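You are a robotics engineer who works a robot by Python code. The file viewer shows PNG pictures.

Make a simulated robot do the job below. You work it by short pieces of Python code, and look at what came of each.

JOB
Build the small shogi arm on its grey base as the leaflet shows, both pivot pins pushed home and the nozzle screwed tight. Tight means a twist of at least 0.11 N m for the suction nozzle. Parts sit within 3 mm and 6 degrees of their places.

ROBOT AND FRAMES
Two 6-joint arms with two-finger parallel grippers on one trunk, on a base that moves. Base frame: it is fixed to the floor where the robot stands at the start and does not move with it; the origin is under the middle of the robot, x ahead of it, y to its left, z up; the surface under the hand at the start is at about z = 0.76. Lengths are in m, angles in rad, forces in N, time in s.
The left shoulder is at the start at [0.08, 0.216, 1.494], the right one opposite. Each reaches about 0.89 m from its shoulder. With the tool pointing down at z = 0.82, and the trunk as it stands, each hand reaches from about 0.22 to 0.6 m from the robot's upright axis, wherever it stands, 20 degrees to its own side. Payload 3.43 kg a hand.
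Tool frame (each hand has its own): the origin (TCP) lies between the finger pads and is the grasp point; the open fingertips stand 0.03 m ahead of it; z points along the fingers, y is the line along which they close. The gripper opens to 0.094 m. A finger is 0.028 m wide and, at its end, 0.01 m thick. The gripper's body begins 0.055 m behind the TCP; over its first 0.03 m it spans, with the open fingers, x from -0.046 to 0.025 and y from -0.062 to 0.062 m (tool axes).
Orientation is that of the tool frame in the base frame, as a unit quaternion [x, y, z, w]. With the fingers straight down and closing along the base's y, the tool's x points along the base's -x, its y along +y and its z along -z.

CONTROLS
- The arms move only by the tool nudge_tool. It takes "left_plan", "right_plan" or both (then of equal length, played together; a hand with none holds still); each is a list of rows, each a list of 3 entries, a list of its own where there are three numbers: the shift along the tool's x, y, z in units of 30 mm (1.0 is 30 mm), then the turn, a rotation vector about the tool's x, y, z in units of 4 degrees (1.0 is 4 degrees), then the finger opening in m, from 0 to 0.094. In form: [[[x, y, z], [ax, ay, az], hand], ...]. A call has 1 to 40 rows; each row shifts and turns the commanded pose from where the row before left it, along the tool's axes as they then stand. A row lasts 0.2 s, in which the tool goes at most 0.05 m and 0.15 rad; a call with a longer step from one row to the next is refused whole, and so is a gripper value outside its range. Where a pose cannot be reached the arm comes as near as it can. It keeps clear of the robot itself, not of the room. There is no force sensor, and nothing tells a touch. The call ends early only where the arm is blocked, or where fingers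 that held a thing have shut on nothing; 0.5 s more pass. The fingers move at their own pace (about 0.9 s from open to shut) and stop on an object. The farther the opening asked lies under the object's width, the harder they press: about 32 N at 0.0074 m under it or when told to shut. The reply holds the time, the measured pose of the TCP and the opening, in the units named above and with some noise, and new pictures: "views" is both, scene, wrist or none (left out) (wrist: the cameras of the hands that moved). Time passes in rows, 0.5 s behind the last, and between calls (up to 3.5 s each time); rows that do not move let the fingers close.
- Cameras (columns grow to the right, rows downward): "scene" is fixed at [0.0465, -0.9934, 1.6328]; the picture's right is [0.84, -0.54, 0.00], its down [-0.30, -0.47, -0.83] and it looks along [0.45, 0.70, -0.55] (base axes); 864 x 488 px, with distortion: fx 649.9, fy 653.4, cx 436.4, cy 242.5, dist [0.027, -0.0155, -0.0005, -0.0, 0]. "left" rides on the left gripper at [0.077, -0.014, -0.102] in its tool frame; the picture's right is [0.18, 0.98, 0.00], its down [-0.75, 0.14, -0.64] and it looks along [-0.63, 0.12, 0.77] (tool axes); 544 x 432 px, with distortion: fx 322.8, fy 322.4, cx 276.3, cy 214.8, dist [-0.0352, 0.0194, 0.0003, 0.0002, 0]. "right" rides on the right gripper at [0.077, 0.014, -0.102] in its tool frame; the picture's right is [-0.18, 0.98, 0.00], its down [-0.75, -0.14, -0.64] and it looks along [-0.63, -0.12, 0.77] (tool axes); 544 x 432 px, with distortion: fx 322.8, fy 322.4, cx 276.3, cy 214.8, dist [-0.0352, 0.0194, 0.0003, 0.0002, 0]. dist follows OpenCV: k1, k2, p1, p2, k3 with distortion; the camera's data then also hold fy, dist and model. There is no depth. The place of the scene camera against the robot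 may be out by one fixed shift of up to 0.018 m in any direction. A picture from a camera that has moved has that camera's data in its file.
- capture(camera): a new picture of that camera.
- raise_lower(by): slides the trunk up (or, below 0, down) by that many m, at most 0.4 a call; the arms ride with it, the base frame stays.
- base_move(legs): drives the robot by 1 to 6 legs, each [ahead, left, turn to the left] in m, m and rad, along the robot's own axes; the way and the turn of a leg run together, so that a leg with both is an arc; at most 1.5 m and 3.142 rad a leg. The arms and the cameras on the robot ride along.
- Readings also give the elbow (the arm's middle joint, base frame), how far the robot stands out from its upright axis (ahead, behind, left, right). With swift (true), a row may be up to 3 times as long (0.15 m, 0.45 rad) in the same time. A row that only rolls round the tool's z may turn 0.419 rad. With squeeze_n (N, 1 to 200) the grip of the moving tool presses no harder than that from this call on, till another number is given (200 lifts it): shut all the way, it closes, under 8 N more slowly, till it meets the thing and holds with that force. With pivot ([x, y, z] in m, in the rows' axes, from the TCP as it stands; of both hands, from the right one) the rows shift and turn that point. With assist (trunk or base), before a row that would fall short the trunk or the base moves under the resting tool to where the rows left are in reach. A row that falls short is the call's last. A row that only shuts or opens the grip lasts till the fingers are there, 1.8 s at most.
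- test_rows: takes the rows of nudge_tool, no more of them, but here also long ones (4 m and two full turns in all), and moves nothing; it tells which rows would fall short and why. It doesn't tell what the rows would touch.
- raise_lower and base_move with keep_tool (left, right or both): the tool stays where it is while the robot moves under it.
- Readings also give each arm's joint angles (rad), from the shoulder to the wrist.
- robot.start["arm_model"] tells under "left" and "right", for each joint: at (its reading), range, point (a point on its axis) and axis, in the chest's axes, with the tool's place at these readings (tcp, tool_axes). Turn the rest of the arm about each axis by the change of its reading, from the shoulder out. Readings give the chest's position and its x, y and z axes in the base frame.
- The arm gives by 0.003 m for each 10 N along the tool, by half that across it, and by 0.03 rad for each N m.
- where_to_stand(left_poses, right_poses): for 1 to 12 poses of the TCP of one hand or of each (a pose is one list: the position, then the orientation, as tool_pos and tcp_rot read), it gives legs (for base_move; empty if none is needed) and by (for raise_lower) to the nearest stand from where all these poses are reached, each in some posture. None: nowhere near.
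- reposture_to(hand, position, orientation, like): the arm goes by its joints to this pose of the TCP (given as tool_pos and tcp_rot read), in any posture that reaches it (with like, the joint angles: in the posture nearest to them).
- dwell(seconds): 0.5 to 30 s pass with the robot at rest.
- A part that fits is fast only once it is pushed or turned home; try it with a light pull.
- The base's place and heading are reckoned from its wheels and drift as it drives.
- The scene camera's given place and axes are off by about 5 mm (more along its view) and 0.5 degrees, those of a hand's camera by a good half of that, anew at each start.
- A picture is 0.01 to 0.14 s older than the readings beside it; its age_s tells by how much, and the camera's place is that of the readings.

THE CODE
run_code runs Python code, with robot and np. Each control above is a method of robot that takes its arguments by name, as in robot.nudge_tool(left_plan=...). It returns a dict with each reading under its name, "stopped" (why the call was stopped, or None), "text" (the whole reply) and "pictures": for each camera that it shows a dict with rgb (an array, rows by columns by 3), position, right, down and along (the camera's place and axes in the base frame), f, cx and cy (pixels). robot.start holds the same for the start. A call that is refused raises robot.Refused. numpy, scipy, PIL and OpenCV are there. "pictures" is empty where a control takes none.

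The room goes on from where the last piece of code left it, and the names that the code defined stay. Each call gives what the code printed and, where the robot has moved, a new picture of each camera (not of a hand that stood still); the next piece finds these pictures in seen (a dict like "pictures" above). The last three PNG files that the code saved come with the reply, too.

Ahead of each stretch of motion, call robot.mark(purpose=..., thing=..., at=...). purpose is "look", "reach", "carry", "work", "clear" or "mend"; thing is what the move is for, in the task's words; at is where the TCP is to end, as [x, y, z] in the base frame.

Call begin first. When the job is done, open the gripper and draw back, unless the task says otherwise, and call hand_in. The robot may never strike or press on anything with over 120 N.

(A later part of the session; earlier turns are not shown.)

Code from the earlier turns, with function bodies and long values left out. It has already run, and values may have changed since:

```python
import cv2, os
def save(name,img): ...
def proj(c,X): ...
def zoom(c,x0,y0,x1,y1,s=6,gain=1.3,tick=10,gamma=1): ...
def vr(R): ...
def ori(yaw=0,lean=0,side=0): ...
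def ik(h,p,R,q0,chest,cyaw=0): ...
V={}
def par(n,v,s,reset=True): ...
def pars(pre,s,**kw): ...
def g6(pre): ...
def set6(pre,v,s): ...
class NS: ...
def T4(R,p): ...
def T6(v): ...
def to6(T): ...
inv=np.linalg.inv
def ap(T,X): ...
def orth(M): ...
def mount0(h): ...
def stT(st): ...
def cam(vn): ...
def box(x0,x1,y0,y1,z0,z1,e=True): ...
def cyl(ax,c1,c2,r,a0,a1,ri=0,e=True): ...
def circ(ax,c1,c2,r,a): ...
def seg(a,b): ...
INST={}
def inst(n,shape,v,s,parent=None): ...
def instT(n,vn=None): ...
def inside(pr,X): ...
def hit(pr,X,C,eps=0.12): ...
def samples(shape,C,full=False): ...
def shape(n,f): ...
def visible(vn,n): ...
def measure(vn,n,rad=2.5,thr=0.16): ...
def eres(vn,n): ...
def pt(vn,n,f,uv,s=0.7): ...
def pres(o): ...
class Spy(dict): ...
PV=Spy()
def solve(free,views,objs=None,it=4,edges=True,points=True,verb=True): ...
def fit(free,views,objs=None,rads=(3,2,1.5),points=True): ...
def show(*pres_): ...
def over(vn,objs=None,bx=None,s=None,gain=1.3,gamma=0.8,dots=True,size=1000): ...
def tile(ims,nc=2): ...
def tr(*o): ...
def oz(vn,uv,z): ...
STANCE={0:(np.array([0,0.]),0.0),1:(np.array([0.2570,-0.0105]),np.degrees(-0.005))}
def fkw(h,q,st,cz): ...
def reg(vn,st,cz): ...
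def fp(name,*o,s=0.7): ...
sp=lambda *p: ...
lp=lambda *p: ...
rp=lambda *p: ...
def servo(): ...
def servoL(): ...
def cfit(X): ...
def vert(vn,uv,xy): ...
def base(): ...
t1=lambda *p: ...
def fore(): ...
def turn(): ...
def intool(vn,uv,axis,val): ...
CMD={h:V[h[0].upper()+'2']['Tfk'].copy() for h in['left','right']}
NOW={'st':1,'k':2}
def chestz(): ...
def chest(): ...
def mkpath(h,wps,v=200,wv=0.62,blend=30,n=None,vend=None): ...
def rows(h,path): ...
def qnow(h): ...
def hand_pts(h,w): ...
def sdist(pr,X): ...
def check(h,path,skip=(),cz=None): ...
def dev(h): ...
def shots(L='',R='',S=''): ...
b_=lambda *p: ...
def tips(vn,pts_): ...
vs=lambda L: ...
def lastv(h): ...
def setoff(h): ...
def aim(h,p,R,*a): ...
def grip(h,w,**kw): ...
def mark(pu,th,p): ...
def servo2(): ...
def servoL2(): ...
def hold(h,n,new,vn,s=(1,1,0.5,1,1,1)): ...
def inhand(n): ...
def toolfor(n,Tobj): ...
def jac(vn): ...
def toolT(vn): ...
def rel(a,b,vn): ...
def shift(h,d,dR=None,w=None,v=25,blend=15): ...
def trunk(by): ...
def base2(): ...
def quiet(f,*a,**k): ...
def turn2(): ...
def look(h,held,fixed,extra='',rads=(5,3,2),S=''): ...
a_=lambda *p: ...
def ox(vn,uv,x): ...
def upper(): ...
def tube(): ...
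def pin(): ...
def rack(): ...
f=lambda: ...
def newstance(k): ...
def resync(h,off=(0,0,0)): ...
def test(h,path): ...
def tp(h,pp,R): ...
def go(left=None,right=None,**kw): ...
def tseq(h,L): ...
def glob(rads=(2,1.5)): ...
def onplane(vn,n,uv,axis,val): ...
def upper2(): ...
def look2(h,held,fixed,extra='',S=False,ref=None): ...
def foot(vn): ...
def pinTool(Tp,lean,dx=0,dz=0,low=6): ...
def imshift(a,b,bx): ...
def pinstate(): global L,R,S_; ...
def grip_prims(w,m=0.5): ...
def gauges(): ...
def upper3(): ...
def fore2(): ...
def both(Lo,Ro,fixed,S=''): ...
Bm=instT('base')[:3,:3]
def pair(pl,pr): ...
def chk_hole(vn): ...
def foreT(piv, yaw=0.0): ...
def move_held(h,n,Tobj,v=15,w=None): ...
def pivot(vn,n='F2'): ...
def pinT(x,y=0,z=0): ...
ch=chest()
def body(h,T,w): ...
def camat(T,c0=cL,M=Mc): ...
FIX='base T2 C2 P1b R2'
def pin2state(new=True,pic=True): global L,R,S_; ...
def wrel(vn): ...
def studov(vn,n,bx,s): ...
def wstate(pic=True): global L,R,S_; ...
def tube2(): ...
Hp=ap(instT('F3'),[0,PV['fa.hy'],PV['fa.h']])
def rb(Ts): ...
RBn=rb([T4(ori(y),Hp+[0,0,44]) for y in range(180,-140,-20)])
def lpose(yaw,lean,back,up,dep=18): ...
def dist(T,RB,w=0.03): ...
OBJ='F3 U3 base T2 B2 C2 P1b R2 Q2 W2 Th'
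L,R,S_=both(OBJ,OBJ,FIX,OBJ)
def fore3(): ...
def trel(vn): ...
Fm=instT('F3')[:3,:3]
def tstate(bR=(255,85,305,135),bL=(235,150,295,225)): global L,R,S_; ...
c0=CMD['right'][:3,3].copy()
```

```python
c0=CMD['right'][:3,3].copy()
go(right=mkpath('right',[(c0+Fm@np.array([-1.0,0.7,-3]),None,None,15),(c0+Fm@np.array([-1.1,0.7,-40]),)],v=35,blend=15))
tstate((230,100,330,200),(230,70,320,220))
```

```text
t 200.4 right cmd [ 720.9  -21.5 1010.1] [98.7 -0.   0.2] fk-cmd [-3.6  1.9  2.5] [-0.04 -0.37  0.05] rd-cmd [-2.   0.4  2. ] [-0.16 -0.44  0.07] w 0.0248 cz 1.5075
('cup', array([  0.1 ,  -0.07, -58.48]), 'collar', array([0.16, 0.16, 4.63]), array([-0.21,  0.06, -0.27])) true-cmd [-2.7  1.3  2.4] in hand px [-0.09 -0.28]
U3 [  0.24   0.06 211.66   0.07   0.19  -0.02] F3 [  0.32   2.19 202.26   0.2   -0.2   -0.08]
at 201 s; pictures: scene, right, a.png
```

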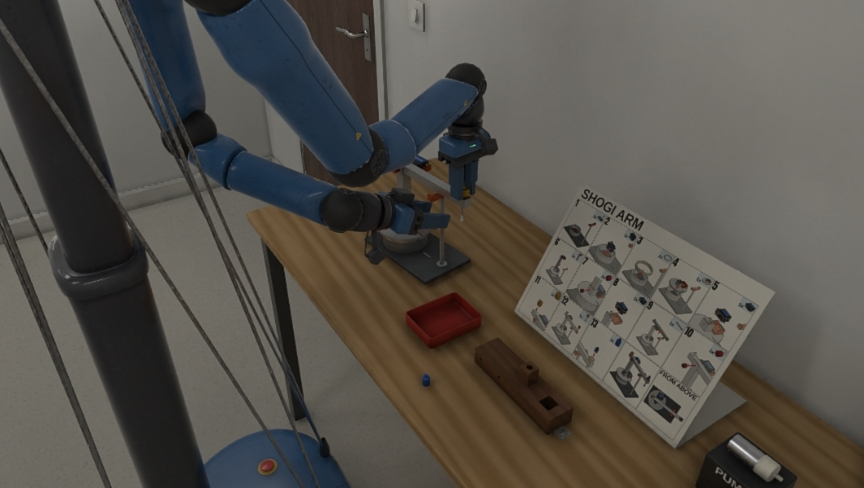

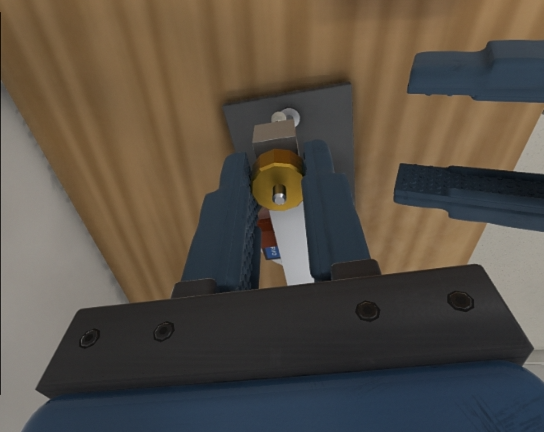

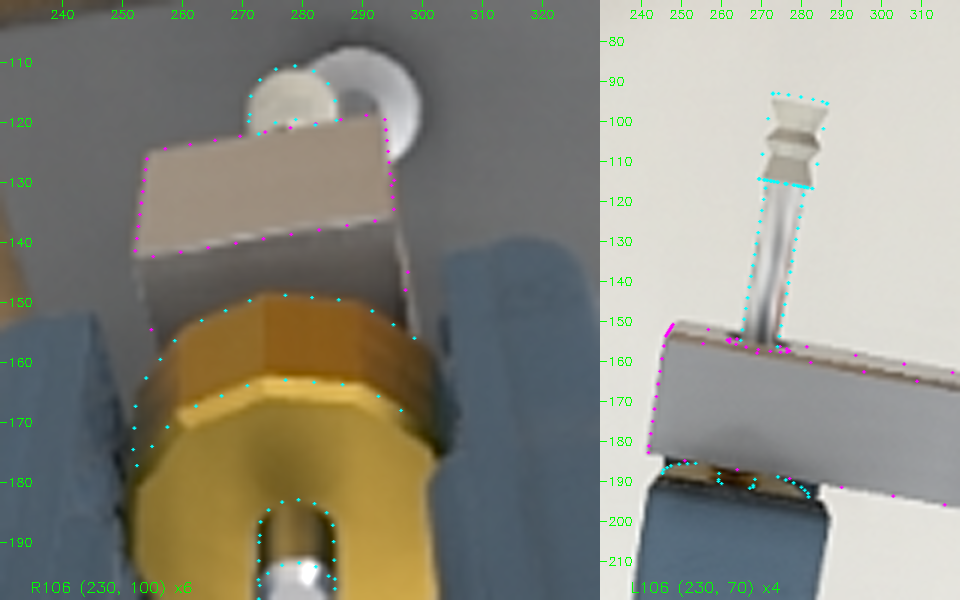

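```python
go(right=shift('right',Fm@np.array([0,0,-3.8]),v=12,blend=10))
tstate((230,100,330,200),(230,70,320,220))
```

```text
t 201.2 right cmd [ 720.9  -21.5 1006.3] [98.7 -0.   0.2] fk-cmd [-3.4  1.5  5.9] [-0.08 -0.57  0.04] rd-cmd [-1.9  1.2  4.7] [-0.07 -0.52  0.07] w 0.0248 cz 1.5075
('cup', array([  0.23,  -0.15, -58.89]), 'collar', array([0.22, 0.33, 4.22]), array([-0.44, -0.01, -0.38])) true-cmd [-2.7  1.5  5.4] in hand px [-0.23 -0.65]
U3 [ -0.03  -0.11 211.66   0.14   0.08  -0.02] F3 [  0.13   2.25 202.38   0.34  -0.33   0.01]
at 201 s; pictures: scene, a.png
```

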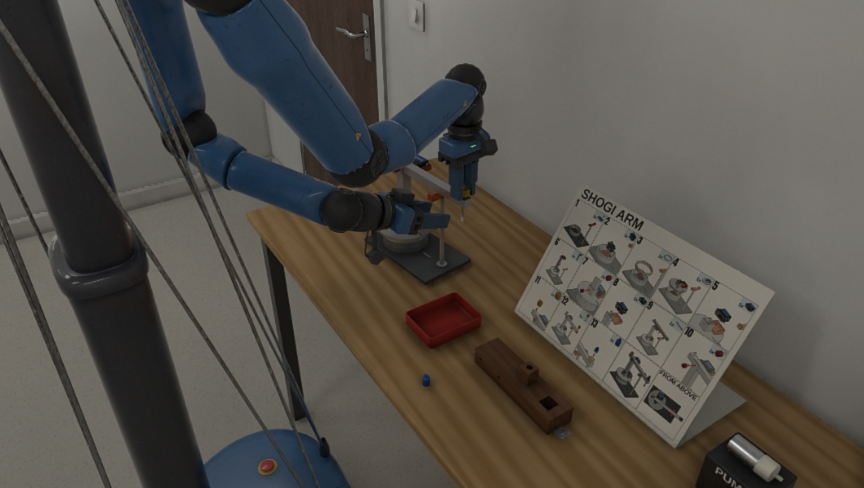

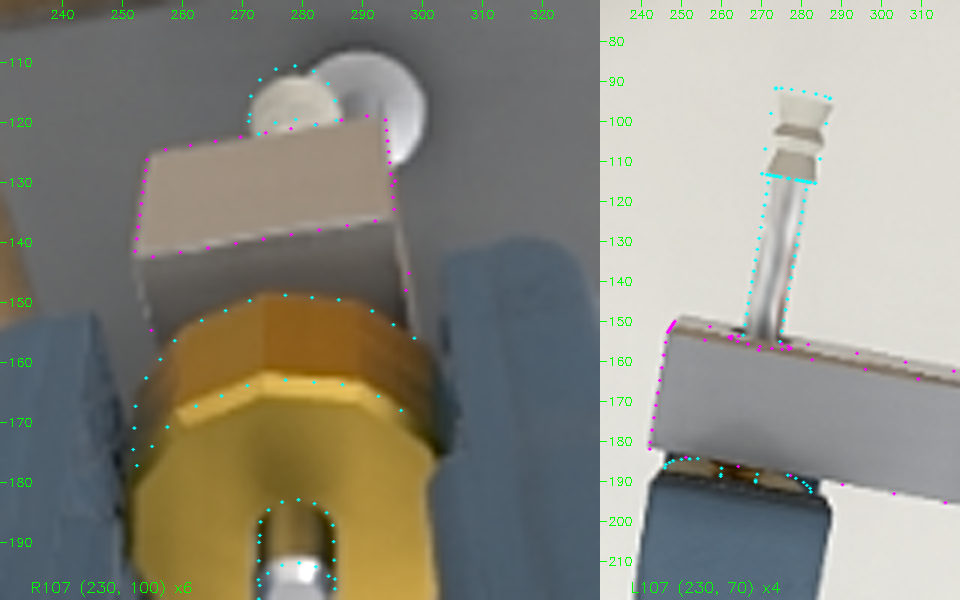

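```python
save('a.png',tile([zoom(cam('L106'),235,170,300,215,14,gain=2),zoom(cam(L),235,170,300,215,14,gain=2)],1))
save('b.png',tile([zoom(cam('L105'),225,215,290,280,9,gain=1.8),zoom(cam('L104'),225,225,290,290,9,gain=1.8)],2))
save('c.png',tile([zoom(cam(v),240,100,320,220,5) for v in ('R105','R106',R)],3))
for n,v in (('Ta','106'),('Tc','107')):
    inst(n,'tube2',[PV['Th.'+k] for k in 'xyzabc'],[1,1,1,1.5,1.5,4],INST['Th'][1])
    for c in 'LRS': V[c+v]['objs']=[o if o!='Th' else n for o in V[c+v]['objs']]
    fit([n],['L'+v,'R'+v],[n],rads=(3,2,1.5)); print(to6(inhand(n)).round(2), rel(n,'F3','R'+v))
print(to6(inhand('Th')).round(2))
```

```text
L106/Ta:93,0.25 R106/Ta:76,0.23
[   1.41   -0.01   25.64 -179.9     0.31   89.41] [   0.09 -201.92   24.18   -0.17    0.13    0.  ]
L107/Tc:88,0.19 R107/Tc:76,0.23
[  1.44  -0.01  25.65 179.91   0.71  89.7 ] [   0.24 -201.77   23.4     0.13    0.13    0.28]
[   1.31    0.01   25.66 -179.96    0.14   89.04]
at 201 s; pictures: a.png, b.png, c.png
```

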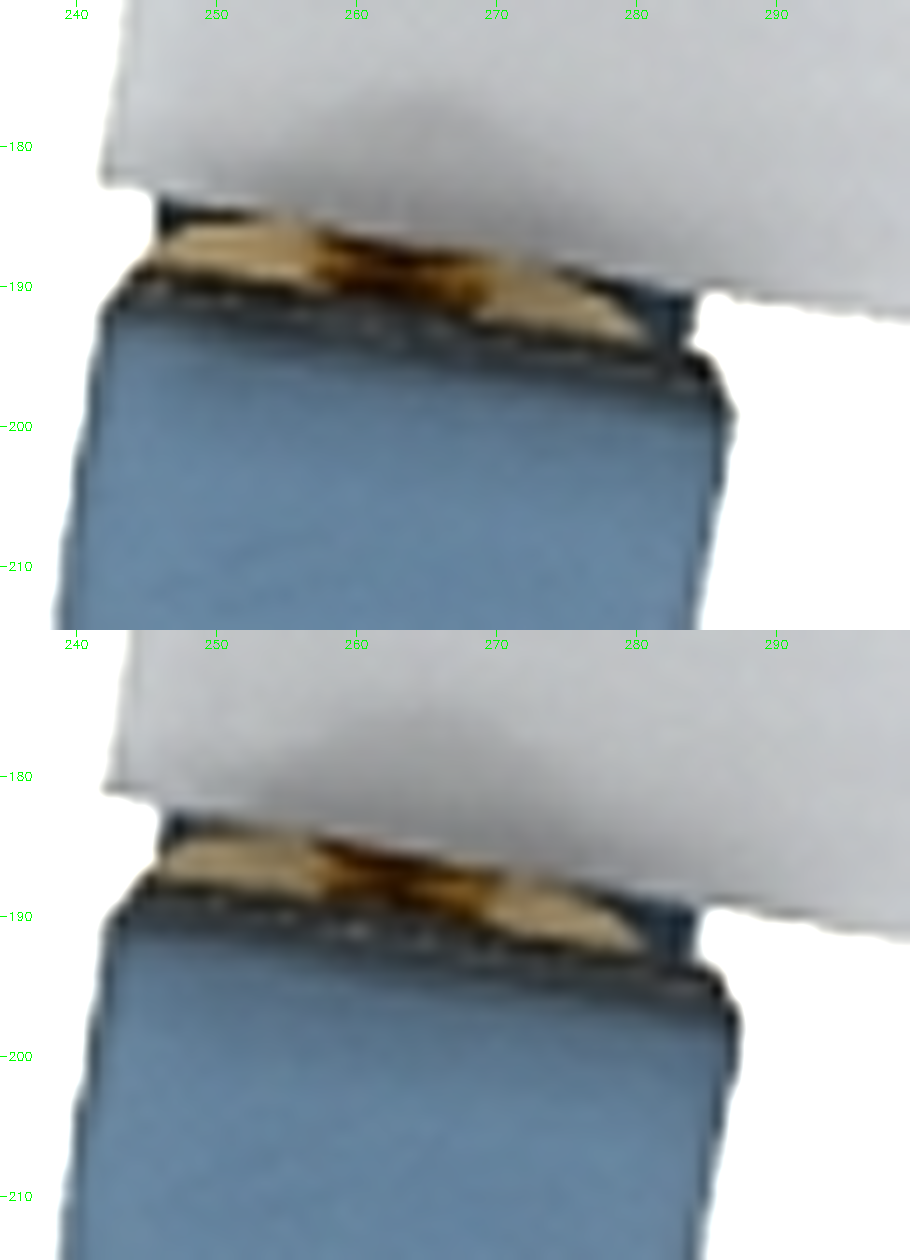

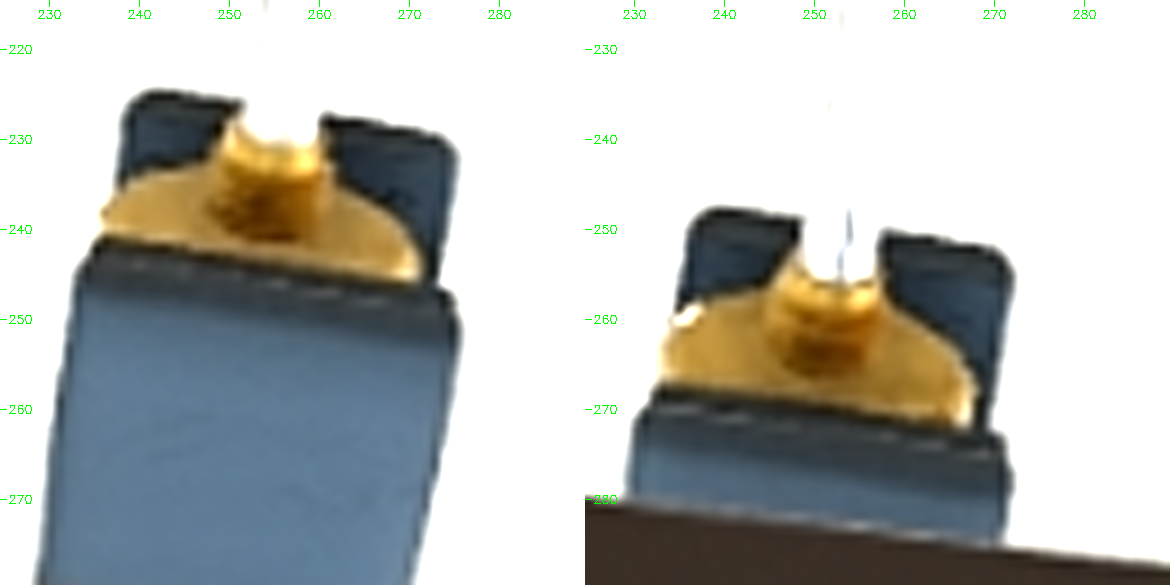

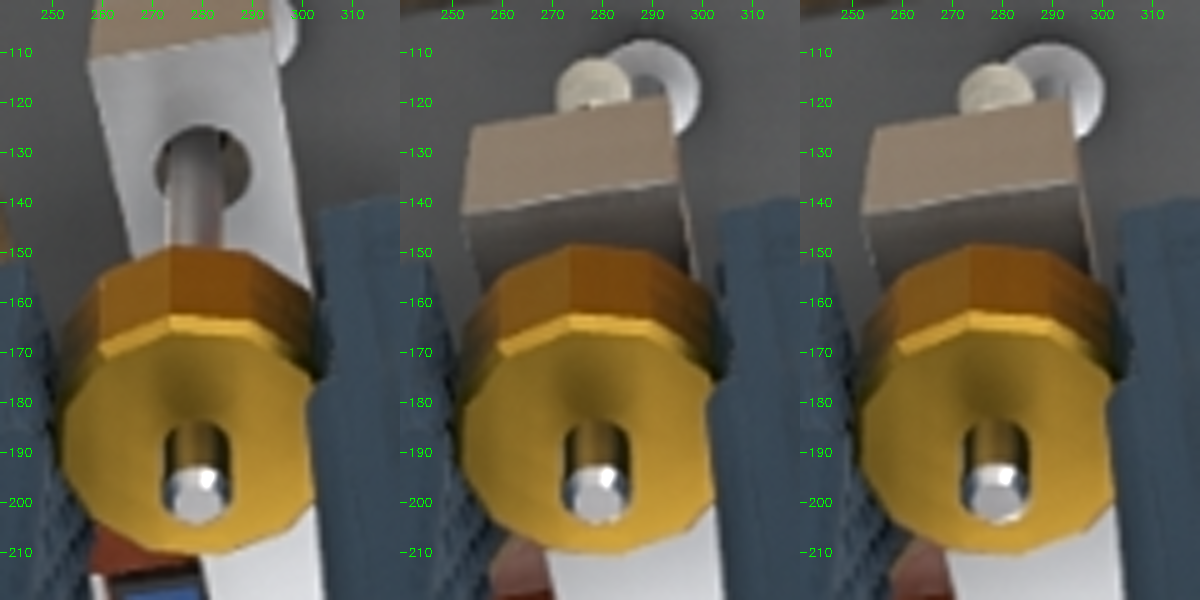

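```python
for v in ('L104','L105','L106','L107'):
    print(v,'leaflet',imshift('L103',v,(10,40,115,165)),'post',imshift('L103',v,(380,0,440,30)),'far end',imshift('L103',v,(238,146,258,180)),'cradle',imshift('L103',v,(372,160,402,176)),'tray',imshift('L103',v,(455,172,525,192)),'fork',imshift('L103',v,(515,195,543,245)),'servo2',imshift('L103',v,(512,2,543,44)))
for v in ('S105','S106','S107'):
    print(v,'weight',imshift('S103',v,(385,146,402,164)),'servo',imshift('S103',v,(408,153,428,170)),'pin',imshift('S103',v,(390,162,404,176)))
for v in ('R103','R104','R105','R106','R107'): print(v,np.round(V[v]['q'],4),(toolT(v)-V[v]['Tcm'])[:3,3].round(2),np.degrees(vr(toolT(v)[:3,:3]@V[v]['Tcm'][:3,:3].T)).round(2))
save('a.png',tile([zoom(cam(v),230,130,544,250,3) for v in ('L105','L107')],1))
```

```text
L104 leaflet [0.04 0.1 ] post [0.2 0.1] far end [0.17 0.14] cradle [0.2  0.16] tray [0.09 0.08] fork [0.19 0.11] servo2 [0.15 0.09]
L105 leaflet [0.06 0.09] post [0.21 0.06] far end [ 0.04 -0.01] cradle [0.19 0.1 ] tray [0.03 0.14] fork [0.2  0.07] servo2 [0.11 0.01]
L106 leaflet [ 0.67 -0.5 ] post [-0.16 -0.38] far end [ 0.81 -1.4 ] cradle [-0.31 -0.84] tray [-0.7  -0.66] fork [-1.48  0.15] servo2 [-0.42 -0.45]
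L107 leaflet [ 1.05 -0.69] post [ 0.25 -0.39] far end [ 1.37 -2.69] cradle [ 0.4  -1.06] tray [-1.3   0.32] fork [-2.41  1.18] servo2 [-0.01 -0.7 ]
S105 weight [-1.09  5.17] servo [0.39 0.27] pin [0.4  0.04]
S106 weight [-3.91 17.08] servo [1.11 0.44] pin [0.81 0.11]
S107 weight None servo [1.29 0.04] pin [ 0.57 -0.08]
R103 [-0.422  0.487  0.     1.431 -0.003 -1.918 -1.311] [1.24 1.07 1.75] [-0.06 -0.02  0.16]
R104 [-0.421  0.487  0.     1.421 -0.003 -1.906 -1.311] [1.01 1.22 0.86] [ 0.08 -0.11  0.1 ]
R105 [-0.419  0.476  0.     1.374 -0.003 -1.85  -1.312] [0.57 1.58 1.29] [-0.07  0.13  0.  ]
R106 [-0.422  0.463  0.     1.279 -0.003 -1.74  -1.309] [1.1  0.51 0.82] [-0.03  0.12  0.07]
R107 [-0.422  0.461  0.     1.281 -0.005 -1.737 -1.309] [ 0.09  2.   -0.19] [-0.13  0.09  0.14]
at 201 s; pictures: a.png
```

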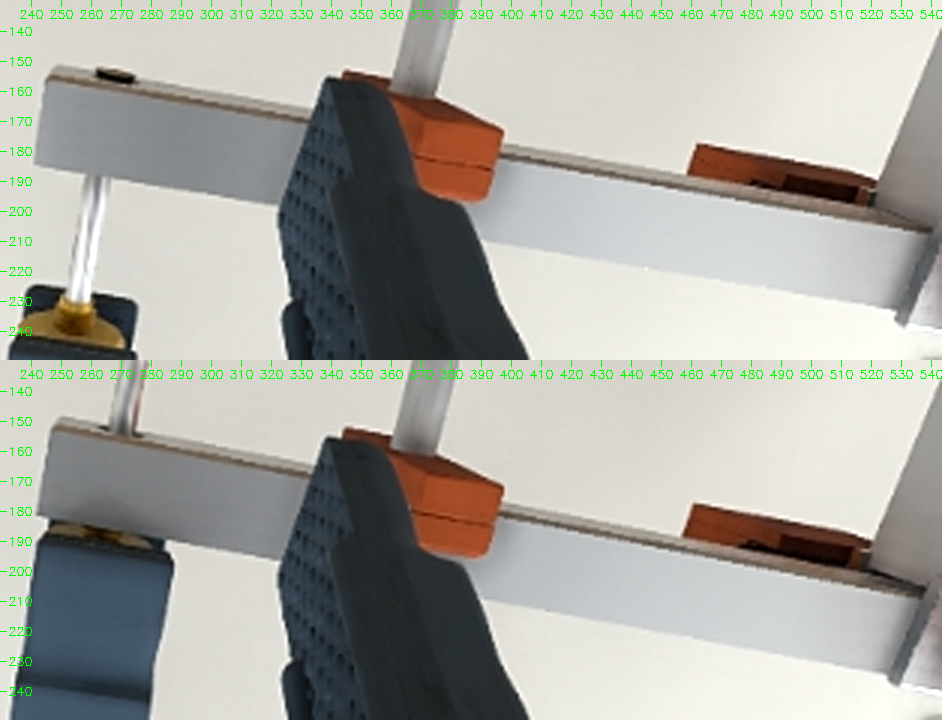

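```python
def rings(vn,n,bx,s,rs,gain=1.3,o=(0,0)):
    c=cam(vn); a=np.linspace(0,2*np.pi,24,endpoint=False); im=zoom(c,*bx,s,gain)
    cols=[(255,0,255),(0,255,255),(0,255,0),(255,0,0),(0,0,255)]
    for j,(r,z) in enumerate(rs):
        E=np.c_[o[0]+r*np.cos(a),o[1]+r*np.sin(a),np.full(24,z)]
        for u,v in proj(c,ap(instT(n,vn),E)): cv2.circle(im,(int((u-bx[0]+.5)*s),int((v-bx[1]+.5)*s)),1,cols[j%5],-1)
    return im
rs=[(12.8,0),(4.6,0),(4.6,-5)]
save('a.png',tile([rings('L105','Th',(232,218,277,250),13,rs,1.1),zoom(cam('L105'),232,218,277,250,13,1.1),rings('L104','Th',(229,243,274,275),13,rs,1.1),zoom(cam('L104'),229,243,274,275,13,1.1)],2))
save('b.png',np.ascontiguousarray(np.rot90(zoom(cam('R100'),10,115,90,195,12,1.1),-1)))
```

```text
at 201 s; pictures: a.png, b.png
```

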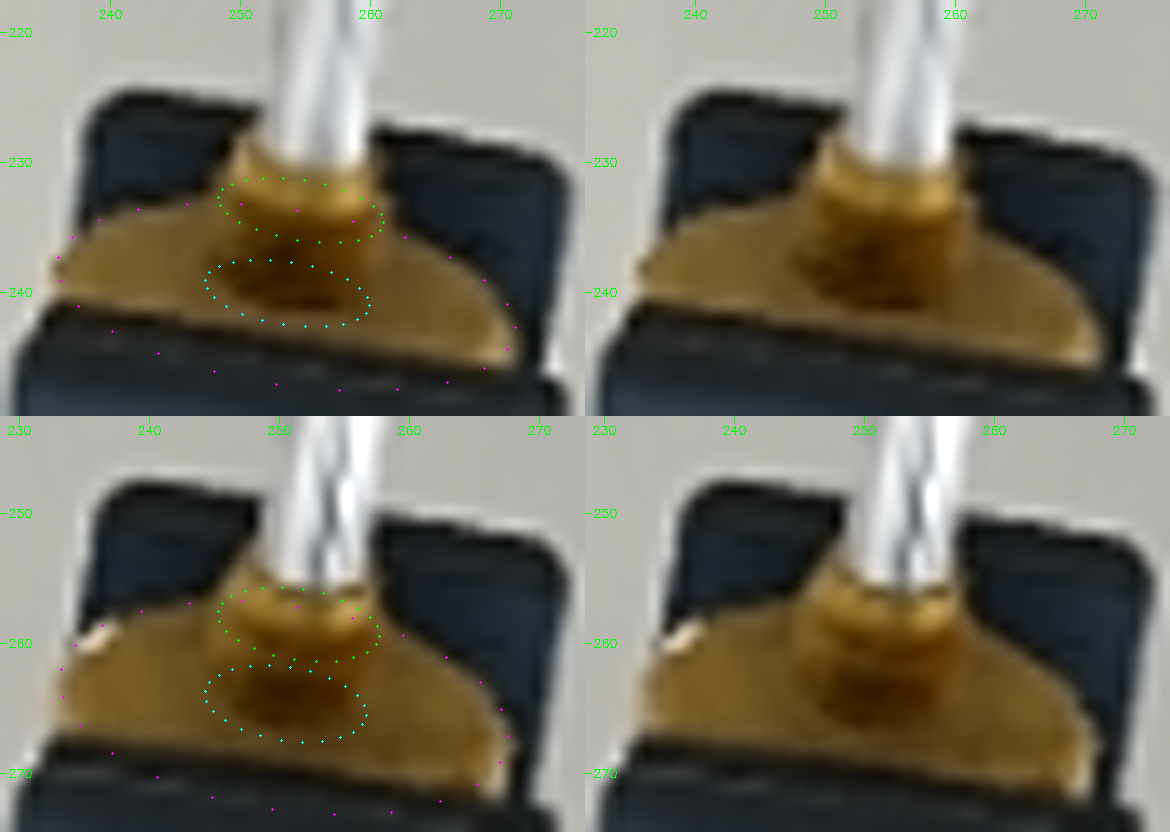

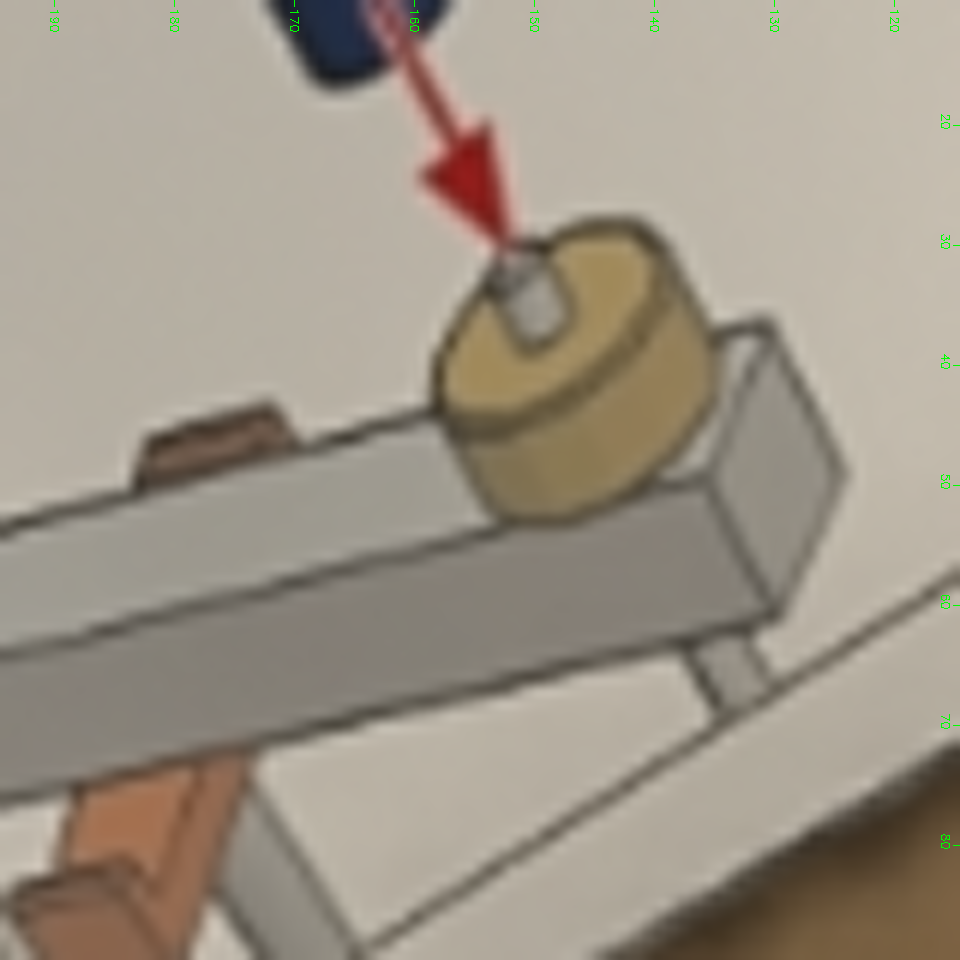

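```python
mark('mend','suction tube',CMD['right'][:3,3]+[0,0,5])
go(right=shift('right',np.array([0,0,5.3]),v=12,blend=10))
tstate((230,100,330,200),(230,70,320,220))
def lsh(v,ref='L103'): print(v,'leaflet',imshift(ref,v,(10,40,115,165)),'post',imshift(ref,v,(380,0,440,30)),'far end',imshift(ref,v,(238,146,258,180)),'cradle',imshift(ref,v,(372,160,402,176)),'tray',imshift(ref,v,(455,172,525,192)),'fork',imshift(ref,v,(515,195,543,245)),'servo2',imshift(ref,v,(512,2,543,44)))
lsh(L)
def tfit():
    v=L[1:]; n='T'+v
    inst(n,'tube2',[PV['Th.'+k] for k in 'xyzabc'],[1,1,1,1.5,1.5,4],INST['Th'][1])
    for c in 'LRS': V[c+v]['objs']=[o if o!='Th' else n for o in V[c+v]['objs']]
    quiet(fit,[n],['L'+v,'R'+v],[n],rads=(3,2,1.5)); print('in hand',to6(inhand(n)).round(2),'rel',(rel(n,'F3','R'+v)-[0,PV['fa.hy'],PV['fa.h'],0,0,0]).round(2))
tfit()
save('b.png',tile([zoom(cam('L107'),235,140,300,200,9,gain=1.5),zoom(cam(L),235,140,300,200,9,gain=1.5)],2))
```

```text
t 201.9 right cmd [ 720.9  -21.5 1011.6] [98.7 -0.   0.2] fk-cmd [-4.8  0.9  1.2] [-0.17 -0.36 -0.08] rd-cmd [-2.8  2.8  1.8] [-0.08 -0.36 -0.01] w 0.0248 cz 1.5075
('cup', array([  0.07,  -0.6 , -57.89]), 'collar', array([ 0.11, -0.1 ,  5.22]), array([-0.46,  0.04, -0.24])) true-cmd [-3.1  1.4  1. ] in hand px [-0.34 -0.14]
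U3 [  0.62   0.54 211.66  -0.13   0.35  -0.02] F3 [  0.7    2.64 202.36   0.36  -0.22  -0.25]
L108 leaflet [ 0.31 -0.21] post [ 0.27 -0.16] far end [ 0.98 -0.88] cradle [ 0.36 -0.35] tray [ 0.19 -0.41] fork [-0.55  0.44] servo2 [ 0.18 -0.38]
in hand [  1.35  -0.    25.65 179.82   0.34  89.48] rel [ 0.12 -0.14  5.23 -0.27  0.26  0.19]
at 202 s; pictures: scene, a.png, b.png
```

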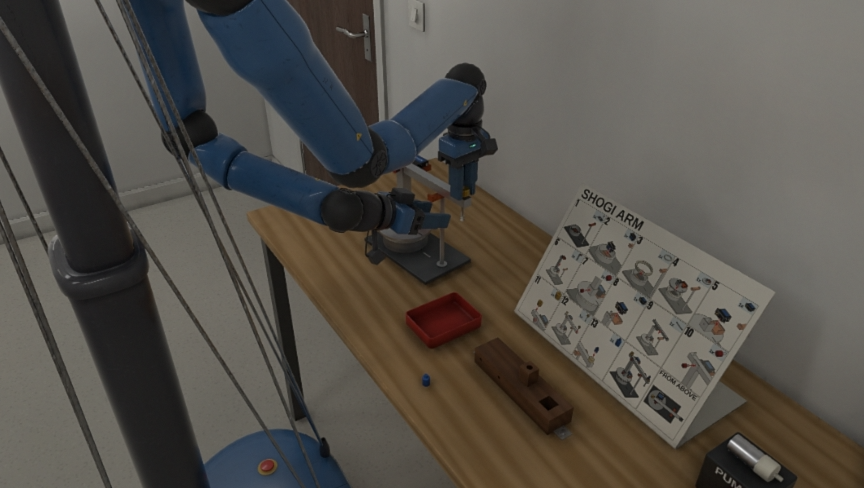

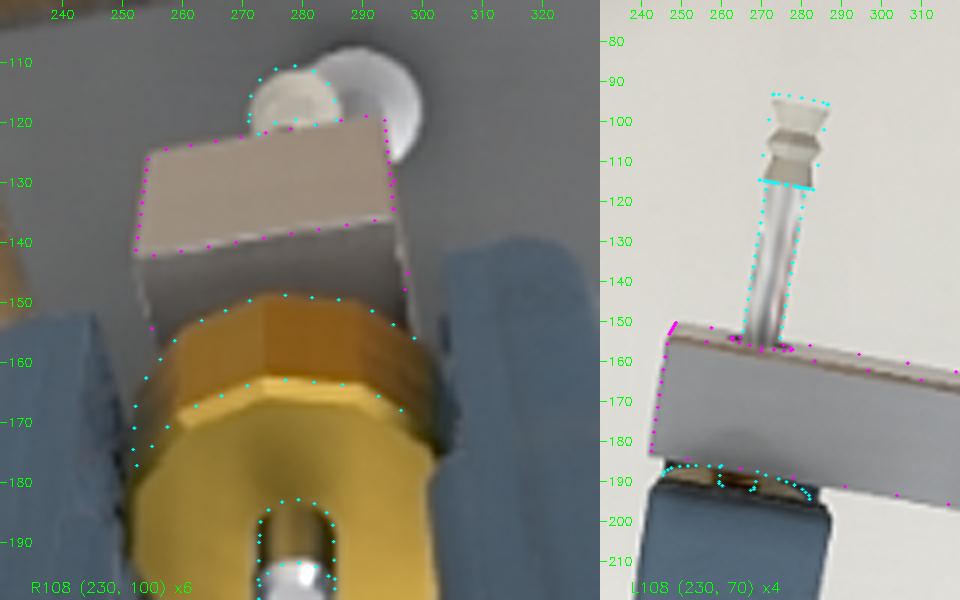

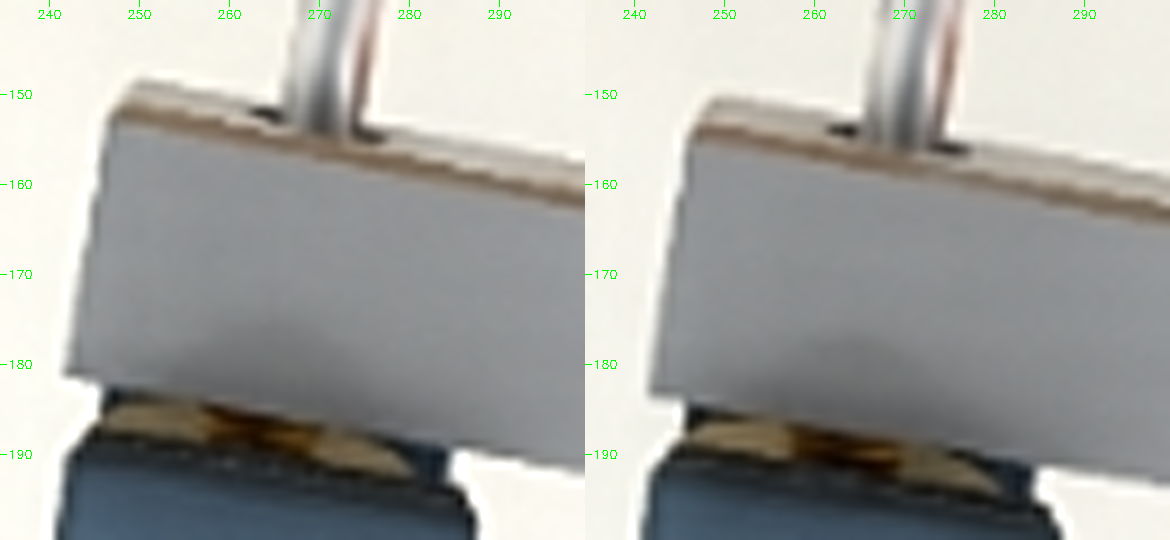

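```python
for v in ('R107','R108'):
    print(v,'forearm end',imshift('R106',v,(249,122,298,146)),'collar',imshift('R106',v,(256,147,300,175)),'stud',imshift('R106',v,(268,180,290,207)))
for v in ('L107','L108'):
    print(v,'forearm end',imshift('L106',v,(238,146,258,180)),'cup',imshift('L106',v,(264,88,292,125)),'shaft',imshift('L106',v,(260,135,282,148)),'finger',imshift('L106',v,(232,192,292,250)))
print({k:round(PV[k],2) for k in PV if k.startswith('fa.')})
oh=(0,PV['fa.hy'])
save('a.png',tile([rings('R105','F3',(262,116,298,152),16,[(5.2,PV['fa.h'])],1.3,oh),zoom(cam('R105'),262,116,298,152,16,1.8),zoom(cam('R102'),260,94,296,130,16,1.5),zoom(cam('R101'),260,90,296,126,16,2.2)],2))
```

```text
R107 forearm end [0.16 0.36] collar [-0.1  -0.41] stud [-0.18 -0.39]
R108 forearm end [0.24 0.04] collar [-0.03  0.15] stud [-0.26  0.14]
L107 forearm end [ 0.68 -1.27] cup [ 1.31 -1.2 ] shaft [0.19 1.75] finger [ 0.5  -1.32]
L108 forearm end [0.33 0.53] cup [0.37 0.35] shaft [0.11 1.2 ] finger [0.4  0.62]
{'fa.w': np.float64(19.77), 'fa.h': np.float64(19.17), 'fa.y0': np.float64(-216.84), 'fa.y1': 46.0, 'fa.sy': np.float64(33.48), 'fa.sr': 2.85, 'fa.sh': np.float64(14.36), 'fa.hy': np.float64(-201.98), 'fa.hr': np.float64(5.21), 'fa.pz': np.float64(9.29), 'fa.pr': np.float64(3.21), 'fa.py': np.float64(-1.83), 'fa.sl': np.float64(3.78), 'fa.sz': np.float64(13.24)}
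at 202 s; pictures: a.png
```

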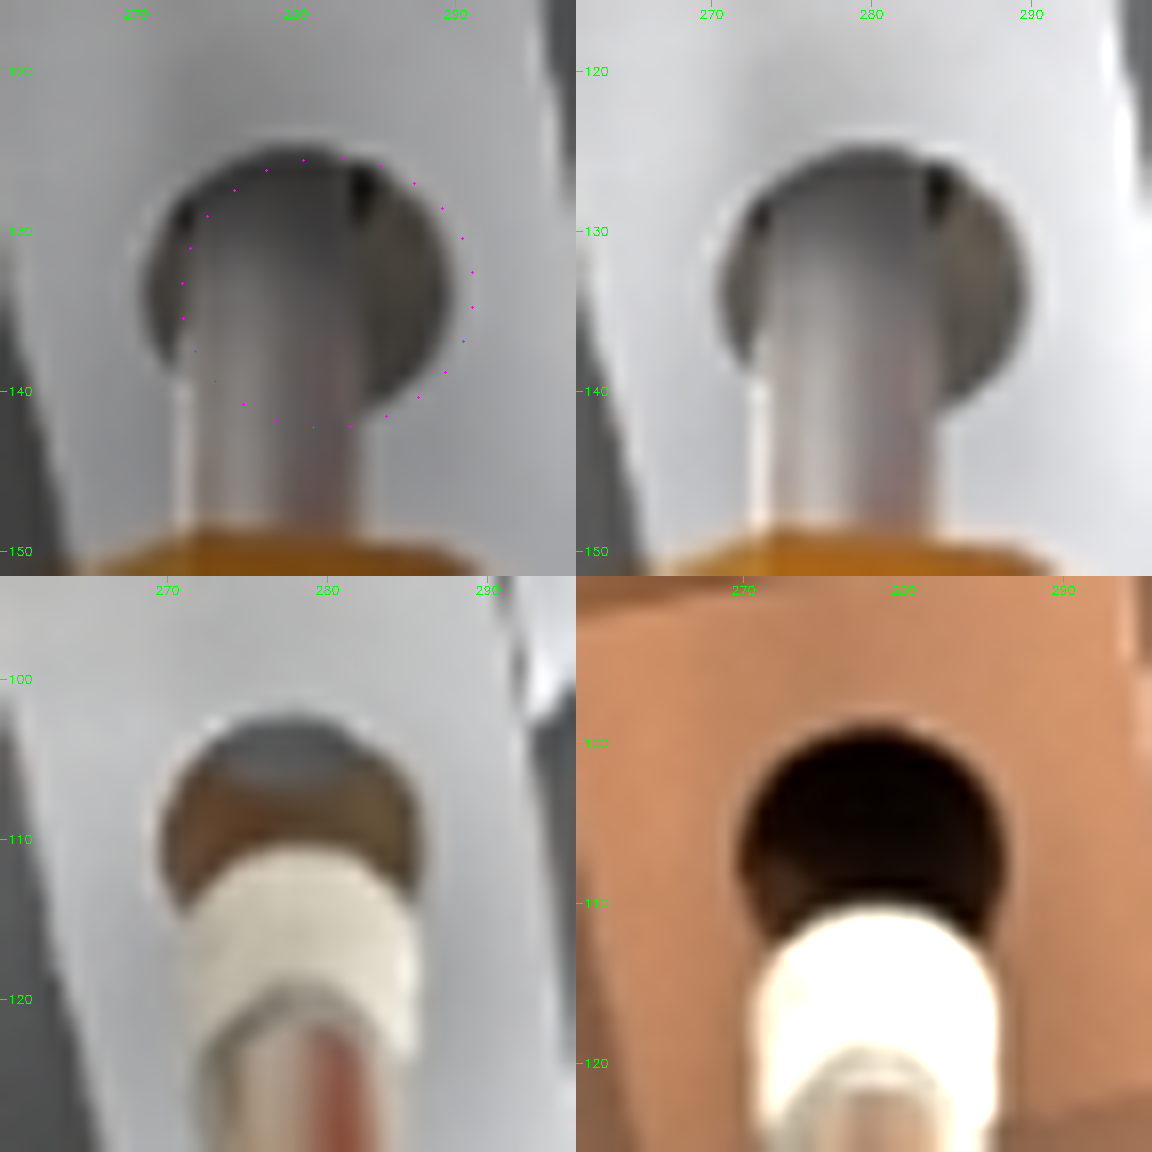

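```python
for v in ('R106','R107','R108'):
    print(v,'finger L',imshift('R105',v,(200,185,240,275)),'tip L',imshift('R106',v,(215,146,250,185)),'finger R',imshift('R105',v,(325,168,365,260)),'tip R',imshift('R106',v,(303,134,338,170)),'stud',imshift('R105',v,(268,180,290,207)),'cup',imshift('R106',v,(268,107,281,119)))
def lpress(yaw,lean,y,up=0,x=0):
    Rr=ori(yaw,lean); P=ap(instT('F3'),[x,y,PV['fa.h']])+[0,0,up]
    return T4(Rr,P-Rr@np.array([14,0,29.5]))
RBs=rb([CMD['right']]+[T4(ori(y),Hp+[0,0,70]) for y in (98,140,180)])
for yaw in (-10,-20,-30):
    for lean in (45,52,60):
        T=lpress(yaw,lean,-45); c=camat(T)
        q,e,mg=ik('left',T[:3,3]/1000,T[:3,:3],np.array([-0.2,0.1,0,1.4,0,-0.6,0]),ch,STANCE[NOW['st']][1])
        print(yaw,lean,dist(T,RBn,0.0)[0],dist(T,RBs,0.0)[0],q.round(2),'cam',ap(inv(instT('F3')),c['position']).round(0),proj(c,np.array([Hp,Hp+[0,0,25],instT('Q2')[:3,3],instT('P1b')[:3,3]])).round(0).tolist())
```

```text
R106 finger L [ 0.2  -0.32] tip L [-0.  0.] finger R [ 4.11 10.26] tip R [-0. -0.] stud [-0.08 -0.26] cup [ 0. -0.]
R107 finger L [ 0.16 -0.31] tip L [ 0.05 -0.13] finger R [ 4.29 10.49] tip R [ 0.01 -0.03] stud [-0.25 -0.59] cup [0.34 1.07]
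R108 finger L [ 0.21 -0.33] tip L [ 0.02 -0.02] finger R [ 4.16 10.3 ] tip R [-0.01 -0.04] stud [-0.33 -0.11] cup [0.35 0.15]
-10 45 [32, 92] [42, 126] [-0.14 -0.16  0.    1.9   0.02 -0.95 -0.03] cam [-136.  -16.   65.] [[1.0, 125.0], [-9.0, 169.0], [390.0, 113.0], [424.0, -208.0]]
-10 52 [41, 107] [49, 143] [-0.14 -0.22  0.    1.88  0.03 -0.76 -0.04] cam [-141.  -15.   48.] [[3.0, 114.0], [-3.0, 159.0], [390.0, 120.0], [457.0, -278.0]]
-10 60 [50, 126] [59, 160] [-0.14 -0.27  0.    1.84  0.05 -0.53 -0.06] cam [-143.  -14.   28.] [[4.0, 101.0], [3.0, 147.0], [390.0, 130.0], [515.0, -398.0]]
-20 45 [42, 108] [49, 140] [-0.05 -0.15  0.    1.88  0.25 -0.98 -0.35] cam [-129.    7.   65.] [[48.0, 142.0], [40.0, 180.0], [384.0, 104.0], [420.0, -236.0]]
-20 52 [52, 125] [58, 158] [-0.03 -0.21  0.    1.87  0.34 -0.81 -0.44] cam [-134.    9.   48.] [[51.0, 128.0], [46.0, 167.0], [384.0, 114.0], [455.0, -317.0]]
-20 60 [63, 144] [70, 175] [-0.01 -0.25  0.    1.83  0.51 -0.62 -0.6 ] cam [-136.   10.   28.] [[52.0, 111.0], [50.0, 151.0], [383.0, 126.0], [520.0, -466.0]]
-30 45 [50, 120] [58, 153] [ 0.03 -0.12  0.    1.85  0.43 -1.07 -0.63] cam [-118.   29.   65.] [[89.0, 155.0], [83.0, 190.0], [374.0, 95.0], [412.0, -263.0]]
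-30 52 [61, 138] [69, 171] [ 0.07 -0.17  0.    1.84  0.57 -0.93 -0.75] cam [-122.   31.   48.] [[92.0, 139.0], [87.0, 174.0], [373.0, 106.0], [448.0, -358.0]]
-30 60 [74, 159] [82, 189] [ 0.11 -0.21  0.    1.79  0.78 -0.8  -0.95] cam [-124.   33.   27.] [[94.0, 119.0], [91.0, 155.0], [372.0, 121.0], [519.0, -541.0]]
at 202 s; pictures: none, as the robot has not moved
```

```python
offL=np.array([1.0,-1.2,-2.2])
Tpz=lpress(-15,48,-45,up=6); Tv=lpress(-8,50,-70,up=16,x=-50)
pl=mkpath('left',[(Tv[:3,3],Tv[:3,:3],0.0,130),(Tpz[:3,3]+offL+[0,0,6]-Bm@[8,0,0],Tpz[:3,:3],0.0,100),(Tpz[:3,3]+offL,Tpz[:3,:3],0.0,40)],wv=0.3)
pl=[(T,max(0.0,round(0.05-0.0125*(i+1),4))) for i,(T,w) in enumerate(pl)]
check('left',pl); pair(pl,[(CMD['right'],0.025)])
mark('reach','forearm (to steady it)',lpress(-15,48,-45)[:3,3])
go(left=pl)
L,R,S_=both(OBJ,OBJ,FIX,OBJ)
fit(vs([L,R])+['UF.a','UF.b','F3','Q2'],[L,R,S_],OBJ.split(),rads=(4,2,1.5)); show('Q2')
def lcorner(vn): return (ap(inv(instT('F3'))@toolT(vn),[14,0,29.5])-[0,0,PV['fa.h']]).round(2)
print(lcorner(L),(toolT(L)-CMD['left'])[:3,3].round(1),trel(R)); print('U3',rel('U3','base',L),'F3',rel('F3','base',L))
save('a.png',over(L,OBJ.split(),bx=(0,0,544,280),s=2))
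```

```text
left 12 rows; joint margin 0.56 at (row,j) (7, 4) dq 0.23 q [-0.09 -0.18  0.    1.9   0.15 -0.89 -0.21] near: {('fing', 'base'): (18.5, 2), ('fing', 'other'): (-6.2, 2), ('fing', 'F3'): (3.4, 11), ('fing', 'U3'): (17.9, 11), ('fing', 'B2'): (12.3, 11), ('fing', 'Q2'): (28.9, 11)}
arms apart (np.float64(34.1), 1, 0, 0)
t 205.0 left cmd [ 685.3  136.1 1016.7] [-15.  48.   0.] fk-cmd [-1.   1.3  3.1] [-0.11 -0.43  0.23] rd-cmd [0.4 2.6 3.3] [-0.11 -0.46  0.13] w 0.0 cz 1.5075
shots 109
L109/base:77,0.30 R109/base:141,0.25 R109/T2:15,0.26 R109/C2:34,0.16
vL109 x=-0.07(0.49) y=-0.48(0.45) z=-0.27(0.31) a=0.00(0.08) b=0.00(0.08) c=-0.00(0.08)
vR109 x=-0.10(0.35) y=-0.54(0.33) z=-0.49(0.37) a=-0.02(0.06) b=-0.01(0.07) c=0.03(0.07)
L109/base:77,0.33 R109/base:141,0.25 R109/T2:14,0.21 R109/C2:34,0.19 L109/F3:97,0.36 L109/U3:90,0.37 L109/B2:126,0.25 L109/Q2:44,0.27 L109/W2:100,0.21 L109/Th:88,0.41 R109/F3:46,0.28 R109/Th:78,0.29 S109/F3:93,0.19 S109/U3:140,0.24 S109/base:425,0.24 S109/T2:339,0.24 S109/B2:27,0.51 S109/C2:161,0.34 S109/P1b:48,0.29 S109/R2:40,0.10 S109/Q2:34,0.20 S109/Th:77,0.44
Q2 x=-15.04(0.59) y=0.13(0.15) z=-0.54(0.27) a=-0.00(0.01) b=-2.16(1.62) c=1.15(0.83)
[  1.59 -45.24   6.32] [0.3 1.1 2.8] ('cup', array([  0.04,  -0.47, -57.75]), 'collar', array([ 0.12, -0.11,  5.35]), array([-0.33,  0.07, -0.2 ]))
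U3 [  0.17   0.5  211.66  -0.12   0.16  -0.02] F3 [  0.52   2.51 202.67   0.3   -0.21  -0.15]
at 205 s; pictures: scene, left, a.png
```

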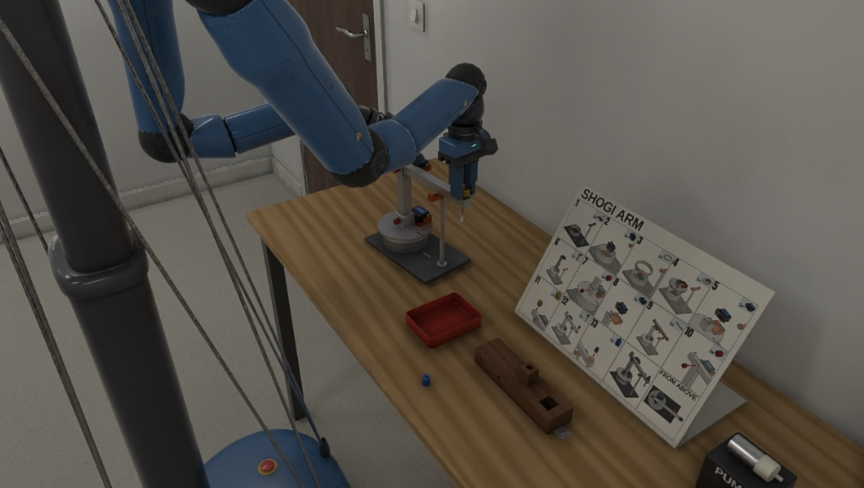

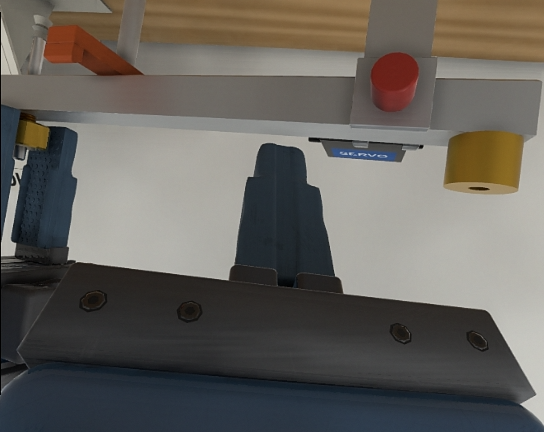

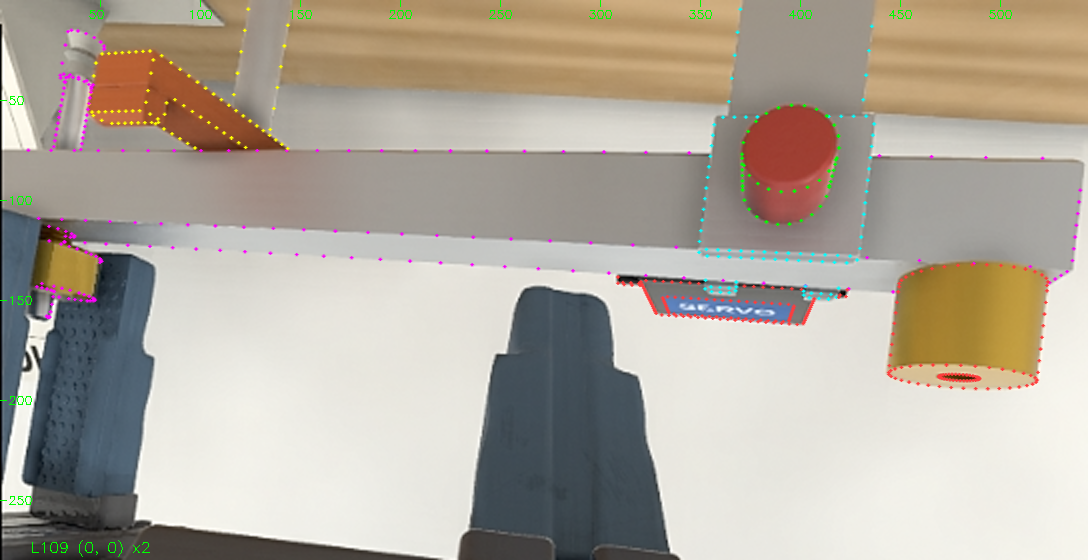

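```python
c0=CMD['left'][:3,3].copy()
mark('work','forearm (hold it down)',c0+[0,0,-10])
go(left=mkpath('left',[(c0+Bm@np.array([-1.6,0,-5]),),(c0+Bm@np.array([-1.2,0,-9.8]),)],v=14,blend=10))
def pstate(pic=True):
    global L,R,S_
    L,R,S_=quiet(both,OBJ,OBJ,FIX,OBJ)
    quiet(fit,vs([L,R])+['UF.a','UF.b','F3'],[L,R,S_],OBJ.split(),rads=(4,2,1.5))
    print(L,'corner',lcorner(L),'L true-cmd',(toolT(L)-CMD['left'])[:3,3].round(1),'R true-cmd',(toolT(R)-CMD['right'])[:3,3].round(1)); print('U3',rel('U3','base',L),'F3',rel('F3','base',L))
    if 'Th' in OBJ.split(): print(trel(R),'stud px',imshift('R105',R,(268,180,290,207)))
    print('scene: plate',imshift('S109',S_,(420,250,472,285)),'disc',imshift('S109',S_,(375,215,400,250)))
    if pic: save('a.png',tile([over(L,['F3','Th'] if 'Th' in OBJ else ['F3'],bx=(0,90,80,170),s=7),over(R,['F3','Th'] if 'Th' in OBJ else ['F3'],bx=(225,100,337,212),s=5)],2))
pstate()
```

```text
t 206.2 left cmd [ 684.1  136.  1006.9] [-15.  48.   0.] fk-cmd [-1.9  1.5  4.4] [-0.25 -0.37  0.27] rd-cmd [0.6 1.2 4.9] [-0.31 -0.44  0.29] w 0.0 cz 1.5075
L110 corner [  0.13 -45.39  -0.3 ] L true-cmd [0.  1.1 5.3] R true-cmd [-3.   1.5  2.1]
U3 [  0.24   0.53 211.66  -0.13   0.19  -0.02] F3 [  0.48   2.58 201.78  -0.03  -0.13  -0.16]
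('cup', array([  0.16,  -0.12, -57.66]), 'collar', array([ 0.1 , -0.14,  5.44]), array([ 0.02, -0.06, -0.21])) stud px [-0.25  0.37]
scene: plate [-0.01  0.01] disc [ 0.01 -0.01]
at 206 s; pictures: scene, left, a.png
```

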